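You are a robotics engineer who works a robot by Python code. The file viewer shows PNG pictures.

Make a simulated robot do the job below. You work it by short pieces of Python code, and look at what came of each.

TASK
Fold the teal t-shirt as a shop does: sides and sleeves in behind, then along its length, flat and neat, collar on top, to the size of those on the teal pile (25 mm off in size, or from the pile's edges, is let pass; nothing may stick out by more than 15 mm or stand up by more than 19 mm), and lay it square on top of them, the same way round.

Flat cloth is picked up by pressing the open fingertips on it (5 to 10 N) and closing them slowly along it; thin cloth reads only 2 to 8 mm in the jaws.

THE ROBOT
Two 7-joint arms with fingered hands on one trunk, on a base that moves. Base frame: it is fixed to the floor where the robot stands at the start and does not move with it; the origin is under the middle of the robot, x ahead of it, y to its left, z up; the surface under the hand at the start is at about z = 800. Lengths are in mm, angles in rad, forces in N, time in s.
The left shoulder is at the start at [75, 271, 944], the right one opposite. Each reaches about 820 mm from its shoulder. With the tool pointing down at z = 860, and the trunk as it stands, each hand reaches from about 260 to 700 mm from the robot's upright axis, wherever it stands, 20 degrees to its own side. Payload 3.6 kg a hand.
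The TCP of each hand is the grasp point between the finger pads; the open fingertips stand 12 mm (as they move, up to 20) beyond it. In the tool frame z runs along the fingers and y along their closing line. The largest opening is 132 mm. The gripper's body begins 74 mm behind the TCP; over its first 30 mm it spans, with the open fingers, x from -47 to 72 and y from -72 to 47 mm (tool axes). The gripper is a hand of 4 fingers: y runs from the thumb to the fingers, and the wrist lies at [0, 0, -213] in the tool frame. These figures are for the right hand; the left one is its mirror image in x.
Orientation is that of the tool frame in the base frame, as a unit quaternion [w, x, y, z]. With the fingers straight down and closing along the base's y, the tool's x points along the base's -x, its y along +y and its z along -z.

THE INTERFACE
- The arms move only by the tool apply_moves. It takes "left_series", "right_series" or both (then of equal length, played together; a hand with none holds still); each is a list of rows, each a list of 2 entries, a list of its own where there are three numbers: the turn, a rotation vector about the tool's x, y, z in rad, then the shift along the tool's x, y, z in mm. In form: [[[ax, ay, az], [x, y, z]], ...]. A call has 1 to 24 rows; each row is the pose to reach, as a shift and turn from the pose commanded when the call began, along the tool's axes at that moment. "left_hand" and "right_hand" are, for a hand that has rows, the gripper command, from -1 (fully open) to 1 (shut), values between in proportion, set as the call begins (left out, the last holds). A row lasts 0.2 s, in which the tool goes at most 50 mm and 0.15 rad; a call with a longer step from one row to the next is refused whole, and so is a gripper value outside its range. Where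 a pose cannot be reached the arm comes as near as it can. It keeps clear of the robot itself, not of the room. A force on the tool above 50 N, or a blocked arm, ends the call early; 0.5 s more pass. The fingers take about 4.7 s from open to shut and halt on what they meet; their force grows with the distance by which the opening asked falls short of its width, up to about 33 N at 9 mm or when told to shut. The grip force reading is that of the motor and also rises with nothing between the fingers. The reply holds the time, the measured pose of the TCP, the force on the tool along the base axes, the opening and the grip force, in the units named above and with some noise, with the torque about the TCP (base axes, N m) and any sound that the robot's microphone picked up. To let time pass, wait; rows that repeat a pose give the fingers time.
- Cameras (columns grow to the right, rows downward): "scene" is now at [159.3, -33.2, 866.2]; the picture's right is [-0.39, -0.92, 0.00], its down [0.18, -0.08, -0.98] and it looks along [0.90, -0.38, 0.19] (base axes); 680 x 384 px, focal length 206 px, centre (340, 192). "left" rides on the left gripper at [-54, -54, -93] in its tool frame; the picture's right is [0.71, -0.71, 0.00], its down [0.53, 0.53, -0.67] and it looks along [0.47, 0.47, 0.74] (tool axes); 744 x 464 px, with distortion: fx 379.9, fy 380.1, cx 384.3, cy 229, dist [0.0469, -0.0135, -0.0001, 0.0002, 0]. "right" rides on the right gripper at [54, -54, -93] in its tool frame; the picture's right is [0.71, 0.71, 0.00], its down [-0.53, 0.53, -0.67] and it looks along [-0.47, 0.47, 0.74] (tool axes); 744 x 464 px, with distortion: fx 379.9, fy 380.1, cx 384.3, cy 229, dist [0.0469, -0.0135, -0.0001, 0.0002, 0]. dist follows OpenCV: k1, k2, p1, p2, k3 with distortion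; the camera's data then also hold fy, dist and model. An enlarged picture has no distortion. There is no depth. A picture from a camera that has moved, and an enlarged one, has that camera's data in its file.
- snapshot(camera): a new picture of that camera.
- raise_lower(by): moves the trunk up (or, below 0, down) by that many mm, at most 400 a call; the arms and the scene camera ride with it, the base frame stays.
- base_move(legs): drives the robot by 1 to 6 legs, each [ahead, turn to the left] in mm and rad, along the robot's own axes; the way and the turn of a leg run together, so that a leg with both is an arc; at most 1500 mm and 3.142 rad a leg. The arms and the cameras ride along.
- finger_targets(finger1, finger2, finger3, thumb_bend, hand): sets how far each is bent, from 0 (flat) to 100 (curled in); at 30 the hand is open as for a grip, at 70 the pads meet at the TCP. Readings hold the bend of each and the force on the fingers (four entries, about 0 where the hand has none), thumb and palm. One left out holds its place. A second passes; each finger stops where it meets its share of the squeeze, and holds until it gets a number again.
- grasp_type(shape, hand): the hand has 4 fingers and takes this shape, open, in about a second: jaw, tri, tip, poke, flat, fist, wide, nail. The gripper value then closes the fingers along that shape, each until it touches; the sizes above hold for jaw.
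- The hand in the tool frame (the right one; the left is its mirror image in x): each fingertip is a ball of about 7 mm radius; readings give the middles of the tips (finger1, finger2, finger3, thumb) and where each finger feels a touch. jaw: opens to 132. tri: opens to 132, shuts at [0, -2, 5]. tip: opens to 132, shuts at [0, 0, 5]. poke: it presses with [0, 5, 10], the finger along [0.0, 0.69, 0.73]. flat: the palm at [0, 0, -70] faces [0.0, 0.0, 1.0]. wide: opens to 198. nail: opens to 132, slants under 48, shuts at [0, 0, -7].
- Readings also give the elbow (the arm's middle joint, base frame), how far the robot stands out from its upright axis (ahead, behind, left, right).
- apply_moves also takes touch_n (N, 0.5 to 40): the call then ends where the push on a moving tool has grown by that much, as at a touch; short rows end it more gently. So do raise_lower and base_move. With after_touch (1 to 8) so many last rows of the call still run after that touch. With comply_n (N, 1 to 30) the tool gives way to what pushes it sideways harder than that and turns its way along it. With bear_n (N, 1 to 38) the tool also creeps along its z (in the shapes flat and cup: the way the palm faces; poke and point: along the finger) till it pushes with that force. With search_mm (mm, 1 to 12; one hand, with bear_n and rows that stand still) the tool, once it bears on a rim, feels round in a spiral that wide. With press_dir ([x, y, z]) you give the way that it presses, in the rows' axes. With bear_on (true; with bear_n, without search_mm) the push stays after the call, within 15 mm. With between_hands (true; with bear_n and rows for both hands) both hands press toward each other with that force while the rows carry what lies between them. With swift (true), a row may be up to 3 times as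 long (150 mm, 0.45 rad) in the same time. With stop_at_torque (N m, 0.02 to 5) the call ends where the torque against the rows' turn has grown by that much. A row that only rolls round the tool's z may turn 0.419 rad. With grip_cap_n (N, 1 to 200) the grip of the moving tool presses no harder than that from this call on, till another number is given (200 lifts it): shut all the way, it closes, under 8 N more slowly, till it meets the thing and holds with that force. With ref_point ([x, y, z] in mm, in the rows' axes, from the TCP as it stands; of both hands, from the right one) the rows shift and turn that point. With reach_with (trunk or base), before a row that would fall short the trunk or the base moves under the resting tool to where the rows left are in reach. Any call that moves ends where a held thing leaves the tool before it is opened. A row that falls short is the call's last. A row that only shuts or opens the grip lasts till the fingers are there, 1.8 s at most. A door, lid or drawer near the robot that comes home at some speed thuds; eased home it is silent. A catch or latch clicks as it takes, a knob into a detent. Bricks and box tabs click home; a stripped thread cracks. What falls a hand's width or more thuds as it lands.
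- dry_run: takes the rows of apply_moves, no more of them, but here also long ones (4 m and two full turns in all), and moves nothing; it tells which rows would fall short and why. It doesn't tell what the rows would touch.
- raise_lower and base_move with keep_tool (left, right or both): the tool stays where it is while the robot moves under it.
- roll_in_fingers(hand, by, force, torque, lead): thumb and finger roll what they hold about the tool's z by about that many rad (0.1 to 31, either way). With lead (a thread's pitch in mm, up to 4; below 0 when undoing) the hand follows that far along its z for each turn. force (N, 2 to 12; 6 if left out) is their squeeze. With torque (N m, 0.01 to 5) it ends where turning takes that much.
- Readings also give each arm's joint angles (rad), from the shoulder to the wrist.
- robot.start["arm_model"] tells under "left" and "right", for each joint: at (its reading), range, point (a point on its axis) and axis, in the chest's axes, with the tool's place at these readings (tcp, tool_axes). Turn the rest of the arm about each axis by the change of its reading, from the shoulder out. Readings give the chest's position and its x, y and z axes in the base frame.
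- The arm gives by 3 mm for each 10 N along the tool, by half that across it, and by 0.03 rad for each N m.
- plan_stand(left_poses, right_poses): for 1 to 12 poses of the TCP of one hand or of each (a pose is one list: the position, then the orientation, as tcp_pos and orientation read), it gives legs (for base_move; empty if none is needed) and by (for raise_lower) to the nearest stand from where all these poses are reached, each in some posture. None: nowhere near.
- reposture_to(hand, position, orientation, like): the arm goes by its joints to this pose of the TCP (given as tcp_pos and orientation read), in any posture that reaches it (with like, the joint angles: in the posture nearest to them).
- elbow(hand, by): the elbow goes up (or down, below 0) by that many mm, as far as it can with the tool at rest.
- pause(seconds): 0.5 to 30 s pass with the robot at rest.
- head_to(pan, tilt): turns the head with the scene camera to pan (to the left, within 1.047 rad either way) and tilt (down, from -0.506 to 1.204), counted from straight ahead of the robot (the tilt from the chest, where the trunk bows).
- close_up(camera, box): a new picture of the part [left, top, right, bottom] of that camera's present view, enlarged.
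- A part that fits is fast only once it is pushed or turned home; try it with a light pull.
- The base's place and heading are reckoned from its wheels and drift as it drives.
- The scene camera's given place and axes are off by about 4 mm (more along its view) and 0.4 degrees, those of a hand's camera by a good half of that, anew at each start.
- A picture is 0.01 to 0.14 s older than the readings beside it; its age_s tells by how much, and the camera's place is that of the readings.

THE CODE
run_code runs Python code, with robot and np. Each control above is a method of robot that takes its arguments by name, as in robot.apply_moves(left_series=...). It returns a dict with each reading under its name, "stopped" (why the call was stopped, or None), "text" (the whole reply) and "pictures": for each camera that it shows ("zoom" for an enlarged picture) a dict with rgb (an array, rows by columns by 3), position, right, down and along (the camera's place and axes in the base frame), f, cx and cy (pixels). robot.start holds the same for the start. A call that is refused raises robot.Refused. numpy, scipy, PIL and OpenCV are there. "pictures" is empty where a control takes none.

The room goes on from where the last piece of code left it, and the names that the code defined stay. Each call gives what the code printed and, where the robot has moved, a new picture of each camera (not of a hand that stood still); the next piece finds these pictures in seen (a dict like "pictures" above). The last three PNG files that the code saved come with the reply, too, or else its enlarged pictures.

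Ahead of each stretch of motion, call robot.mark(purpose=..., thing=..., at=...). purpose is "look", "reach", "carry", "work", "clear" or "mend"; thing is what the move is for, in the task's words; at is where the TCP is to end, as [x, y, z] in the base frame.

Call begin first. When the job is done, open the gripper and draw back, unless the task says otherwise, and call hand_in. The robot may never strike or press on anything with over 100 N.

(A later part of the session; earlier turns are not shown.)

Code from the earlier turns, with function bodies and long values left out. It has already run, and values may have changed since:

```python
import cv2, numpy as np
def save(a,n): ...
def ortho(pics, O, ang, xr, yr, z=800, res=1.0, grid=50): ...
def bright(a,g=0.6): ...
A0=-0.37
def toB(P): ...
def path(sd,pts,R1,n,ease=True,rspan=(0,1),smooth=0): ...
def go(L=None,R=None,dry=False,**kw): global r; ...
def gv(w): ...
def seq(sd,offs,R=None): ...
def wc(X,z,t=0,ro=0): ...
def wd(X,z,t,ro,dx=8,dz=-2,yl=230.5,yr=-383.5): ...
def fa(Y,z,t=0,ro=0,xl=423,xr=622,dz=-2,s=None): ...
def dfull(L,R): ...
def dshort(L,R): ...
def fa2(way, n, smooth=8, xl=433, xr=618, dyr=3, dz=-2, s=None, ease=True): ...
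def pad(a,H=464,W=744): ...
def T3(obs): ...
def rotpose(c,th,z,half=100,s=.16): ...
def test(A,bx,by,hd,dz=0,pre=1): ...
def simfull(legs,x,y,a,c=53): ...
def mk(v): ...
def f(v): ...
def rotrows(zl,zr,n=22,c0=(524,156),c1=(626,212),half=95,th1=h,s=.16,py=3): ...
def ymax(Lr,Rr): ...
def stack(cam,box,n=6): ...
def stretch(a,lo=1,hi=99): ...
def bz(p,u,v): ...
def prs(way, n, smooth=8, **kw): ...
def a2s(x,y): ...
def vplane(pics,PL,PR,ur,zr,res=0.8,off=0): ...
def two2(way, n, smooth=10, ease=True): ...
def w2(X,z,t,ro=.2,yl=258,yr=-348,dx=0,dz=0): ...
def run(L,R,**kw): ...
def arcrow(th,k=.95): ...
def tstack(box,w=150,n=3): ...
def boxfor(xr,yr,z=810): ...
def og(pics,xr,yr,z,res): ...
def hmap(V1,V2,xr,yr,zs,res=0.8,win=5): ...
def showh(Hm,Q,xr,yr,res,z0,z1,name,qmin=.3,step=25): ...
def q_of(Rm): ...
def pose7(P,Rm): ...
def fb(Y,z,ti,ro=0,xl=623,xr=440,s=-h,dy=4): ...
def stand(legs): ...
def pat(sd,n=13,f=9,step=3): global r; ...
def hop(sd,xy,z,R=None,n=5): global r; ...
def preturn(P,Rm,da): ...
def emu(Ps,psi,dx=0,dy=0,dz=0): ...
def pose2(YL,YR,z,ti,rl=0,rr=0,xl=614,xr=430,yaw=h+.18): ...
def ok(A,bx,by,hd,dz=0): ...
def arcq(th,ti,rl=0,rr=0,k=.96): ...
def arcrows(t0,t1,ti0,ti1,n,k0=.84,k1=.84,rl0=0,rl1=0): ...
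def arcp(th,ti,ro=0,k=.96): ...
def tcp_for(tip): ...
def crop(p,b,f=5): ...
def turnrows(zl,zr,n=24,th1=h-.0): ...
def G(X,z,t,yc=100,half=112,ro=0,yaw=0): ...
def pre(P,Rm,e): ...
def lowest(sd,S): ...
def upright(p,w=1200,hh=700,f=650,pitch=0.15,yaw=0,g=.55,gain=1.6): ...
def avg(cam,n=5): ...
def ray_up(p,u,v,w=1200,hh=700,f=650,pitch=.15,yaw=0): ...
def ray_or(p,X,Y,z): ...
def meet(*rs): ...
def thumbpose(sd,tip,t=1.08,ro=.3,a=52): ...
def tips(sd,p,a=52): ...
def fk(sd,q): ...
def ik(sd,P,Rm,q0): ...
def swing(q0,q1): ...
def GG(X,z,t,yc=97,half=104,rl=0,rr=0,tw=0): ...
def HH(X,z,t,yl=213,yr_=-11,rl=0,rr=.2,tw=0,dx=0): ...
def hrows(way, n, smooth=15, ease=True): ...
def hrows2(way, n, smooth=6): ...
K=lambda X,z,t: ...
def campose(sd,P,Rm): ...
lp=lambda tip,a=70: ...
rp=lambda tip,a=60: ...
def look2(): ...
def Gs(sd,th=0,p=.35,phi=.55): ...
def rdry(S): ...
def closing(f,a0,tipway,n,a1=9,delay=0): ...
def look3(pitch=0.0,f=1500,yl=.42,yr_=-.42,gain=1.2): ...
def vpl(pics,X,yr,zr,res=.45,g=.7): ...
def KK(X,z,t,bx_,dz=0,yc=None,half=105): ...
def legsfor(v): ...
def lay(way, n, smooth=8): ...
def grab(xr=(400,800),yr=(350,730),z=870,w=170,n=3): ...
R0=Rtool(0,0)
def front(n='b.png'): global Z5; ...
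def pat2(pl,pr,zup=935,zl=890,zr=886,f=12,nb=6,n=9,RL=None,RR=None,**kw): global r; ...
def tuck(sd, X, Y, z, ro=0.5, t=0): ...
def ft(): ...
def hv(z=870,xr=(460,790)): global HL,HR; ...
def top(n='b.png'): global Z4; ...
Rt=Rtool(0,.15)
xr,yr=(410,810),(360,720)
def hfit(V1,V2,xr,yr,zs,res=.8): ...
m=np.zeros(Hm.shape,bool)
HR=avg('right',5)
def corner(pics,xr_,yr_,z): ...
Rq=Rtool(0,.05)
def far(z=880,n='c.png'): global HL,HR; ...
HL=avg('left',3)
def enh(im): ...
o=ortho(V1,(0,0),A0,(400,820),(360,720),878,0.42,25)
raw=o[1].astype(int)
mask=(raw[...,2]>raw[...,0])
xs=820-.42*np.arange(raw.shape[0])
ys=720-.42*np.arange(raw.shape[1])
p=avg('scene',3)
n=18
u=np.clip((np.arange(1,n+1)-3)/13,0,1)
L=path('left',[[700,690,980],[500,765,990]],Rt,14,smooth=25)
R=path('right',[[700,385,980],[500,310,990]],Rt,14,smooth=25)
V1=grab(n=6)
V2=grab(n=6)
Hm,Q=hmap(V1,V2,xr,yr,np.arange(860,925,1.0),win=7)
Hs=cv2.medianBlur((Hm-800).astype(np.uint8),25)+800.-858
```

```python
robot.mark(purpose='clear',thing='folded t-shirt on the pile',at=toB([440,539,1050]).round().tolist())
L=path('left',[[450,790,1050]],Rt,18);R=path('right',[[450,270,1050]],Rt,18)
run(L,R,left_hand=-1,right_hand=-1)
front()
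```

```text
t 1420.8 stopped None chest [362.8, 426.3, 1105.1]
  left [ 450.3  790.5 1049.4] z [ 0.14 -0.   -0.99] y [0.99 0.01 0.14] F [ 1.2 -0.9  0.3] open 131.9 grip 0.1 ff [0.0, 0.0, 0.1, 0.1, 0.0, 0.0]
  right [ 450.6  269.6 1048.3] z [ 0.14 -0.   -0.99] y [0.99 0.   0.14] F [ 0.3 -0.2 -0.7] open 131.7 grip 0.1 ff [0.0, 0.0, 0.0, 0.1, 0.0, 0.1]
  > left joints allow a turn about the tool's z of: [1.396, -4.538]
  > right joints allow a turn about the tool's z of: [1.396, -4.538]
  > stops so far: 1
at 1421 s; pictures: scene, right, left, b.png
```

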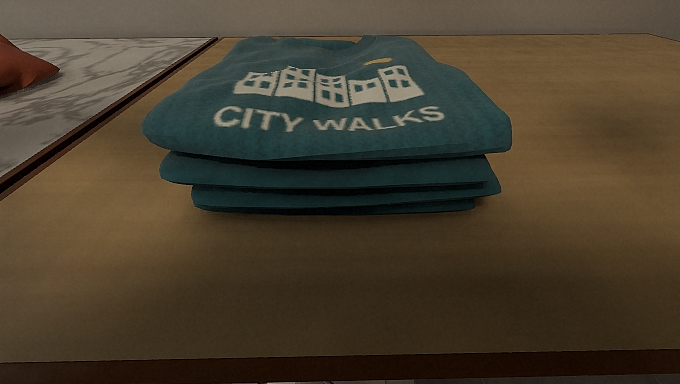

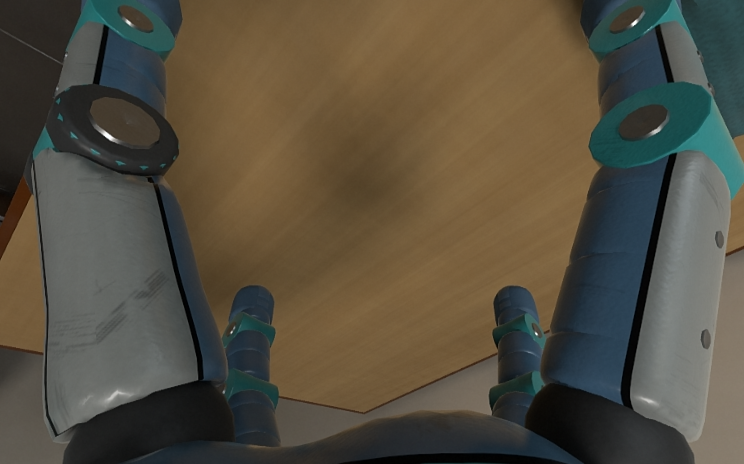

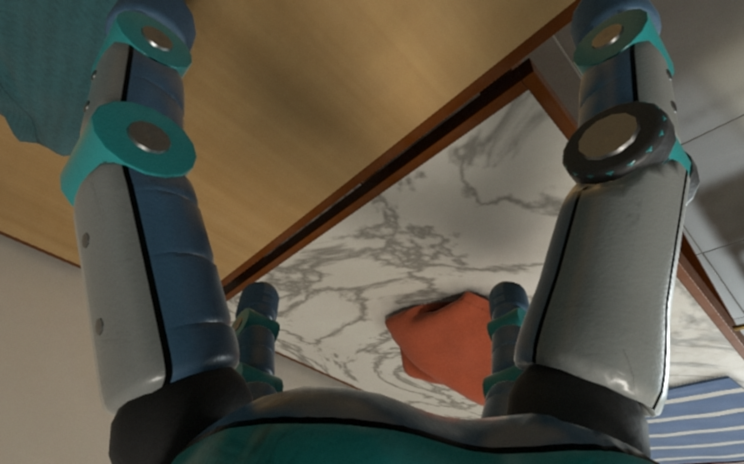

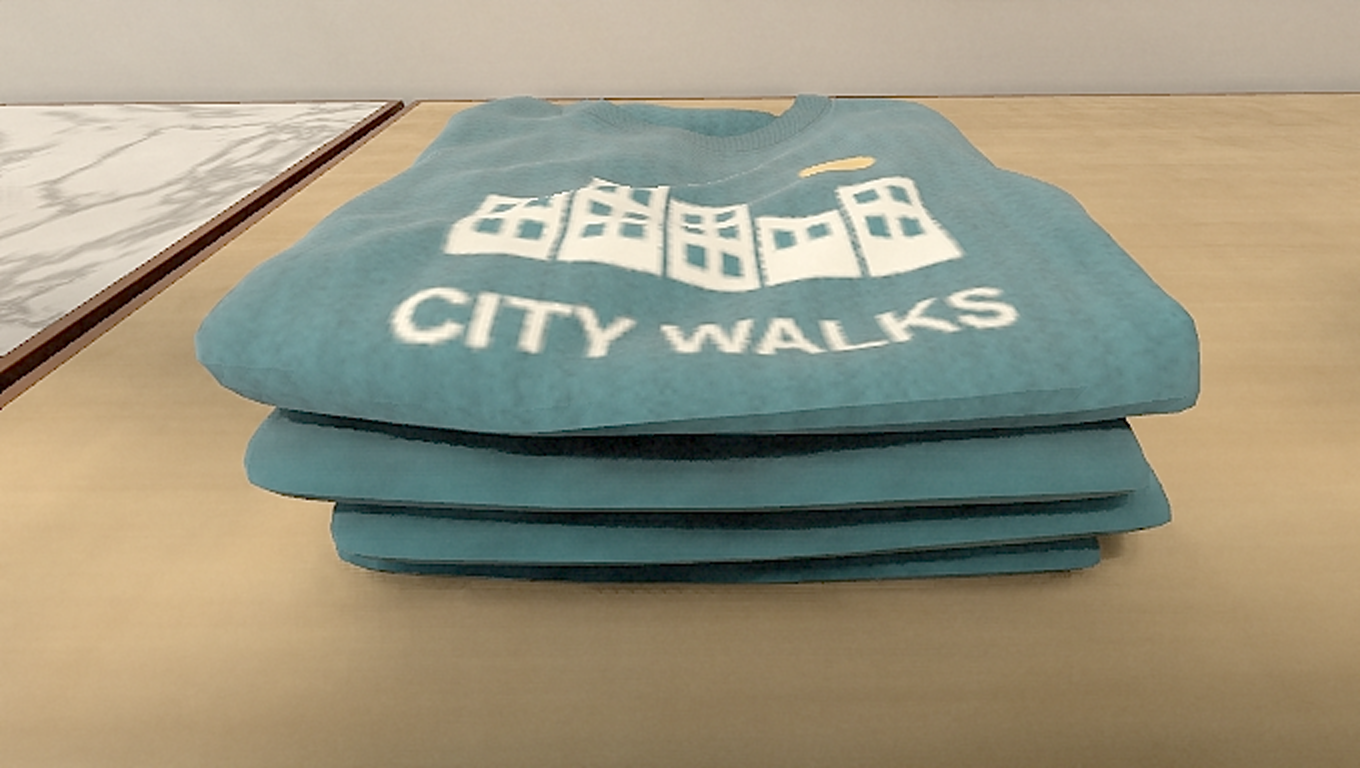

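Request:
hand_in()

```text
Handed in.
```

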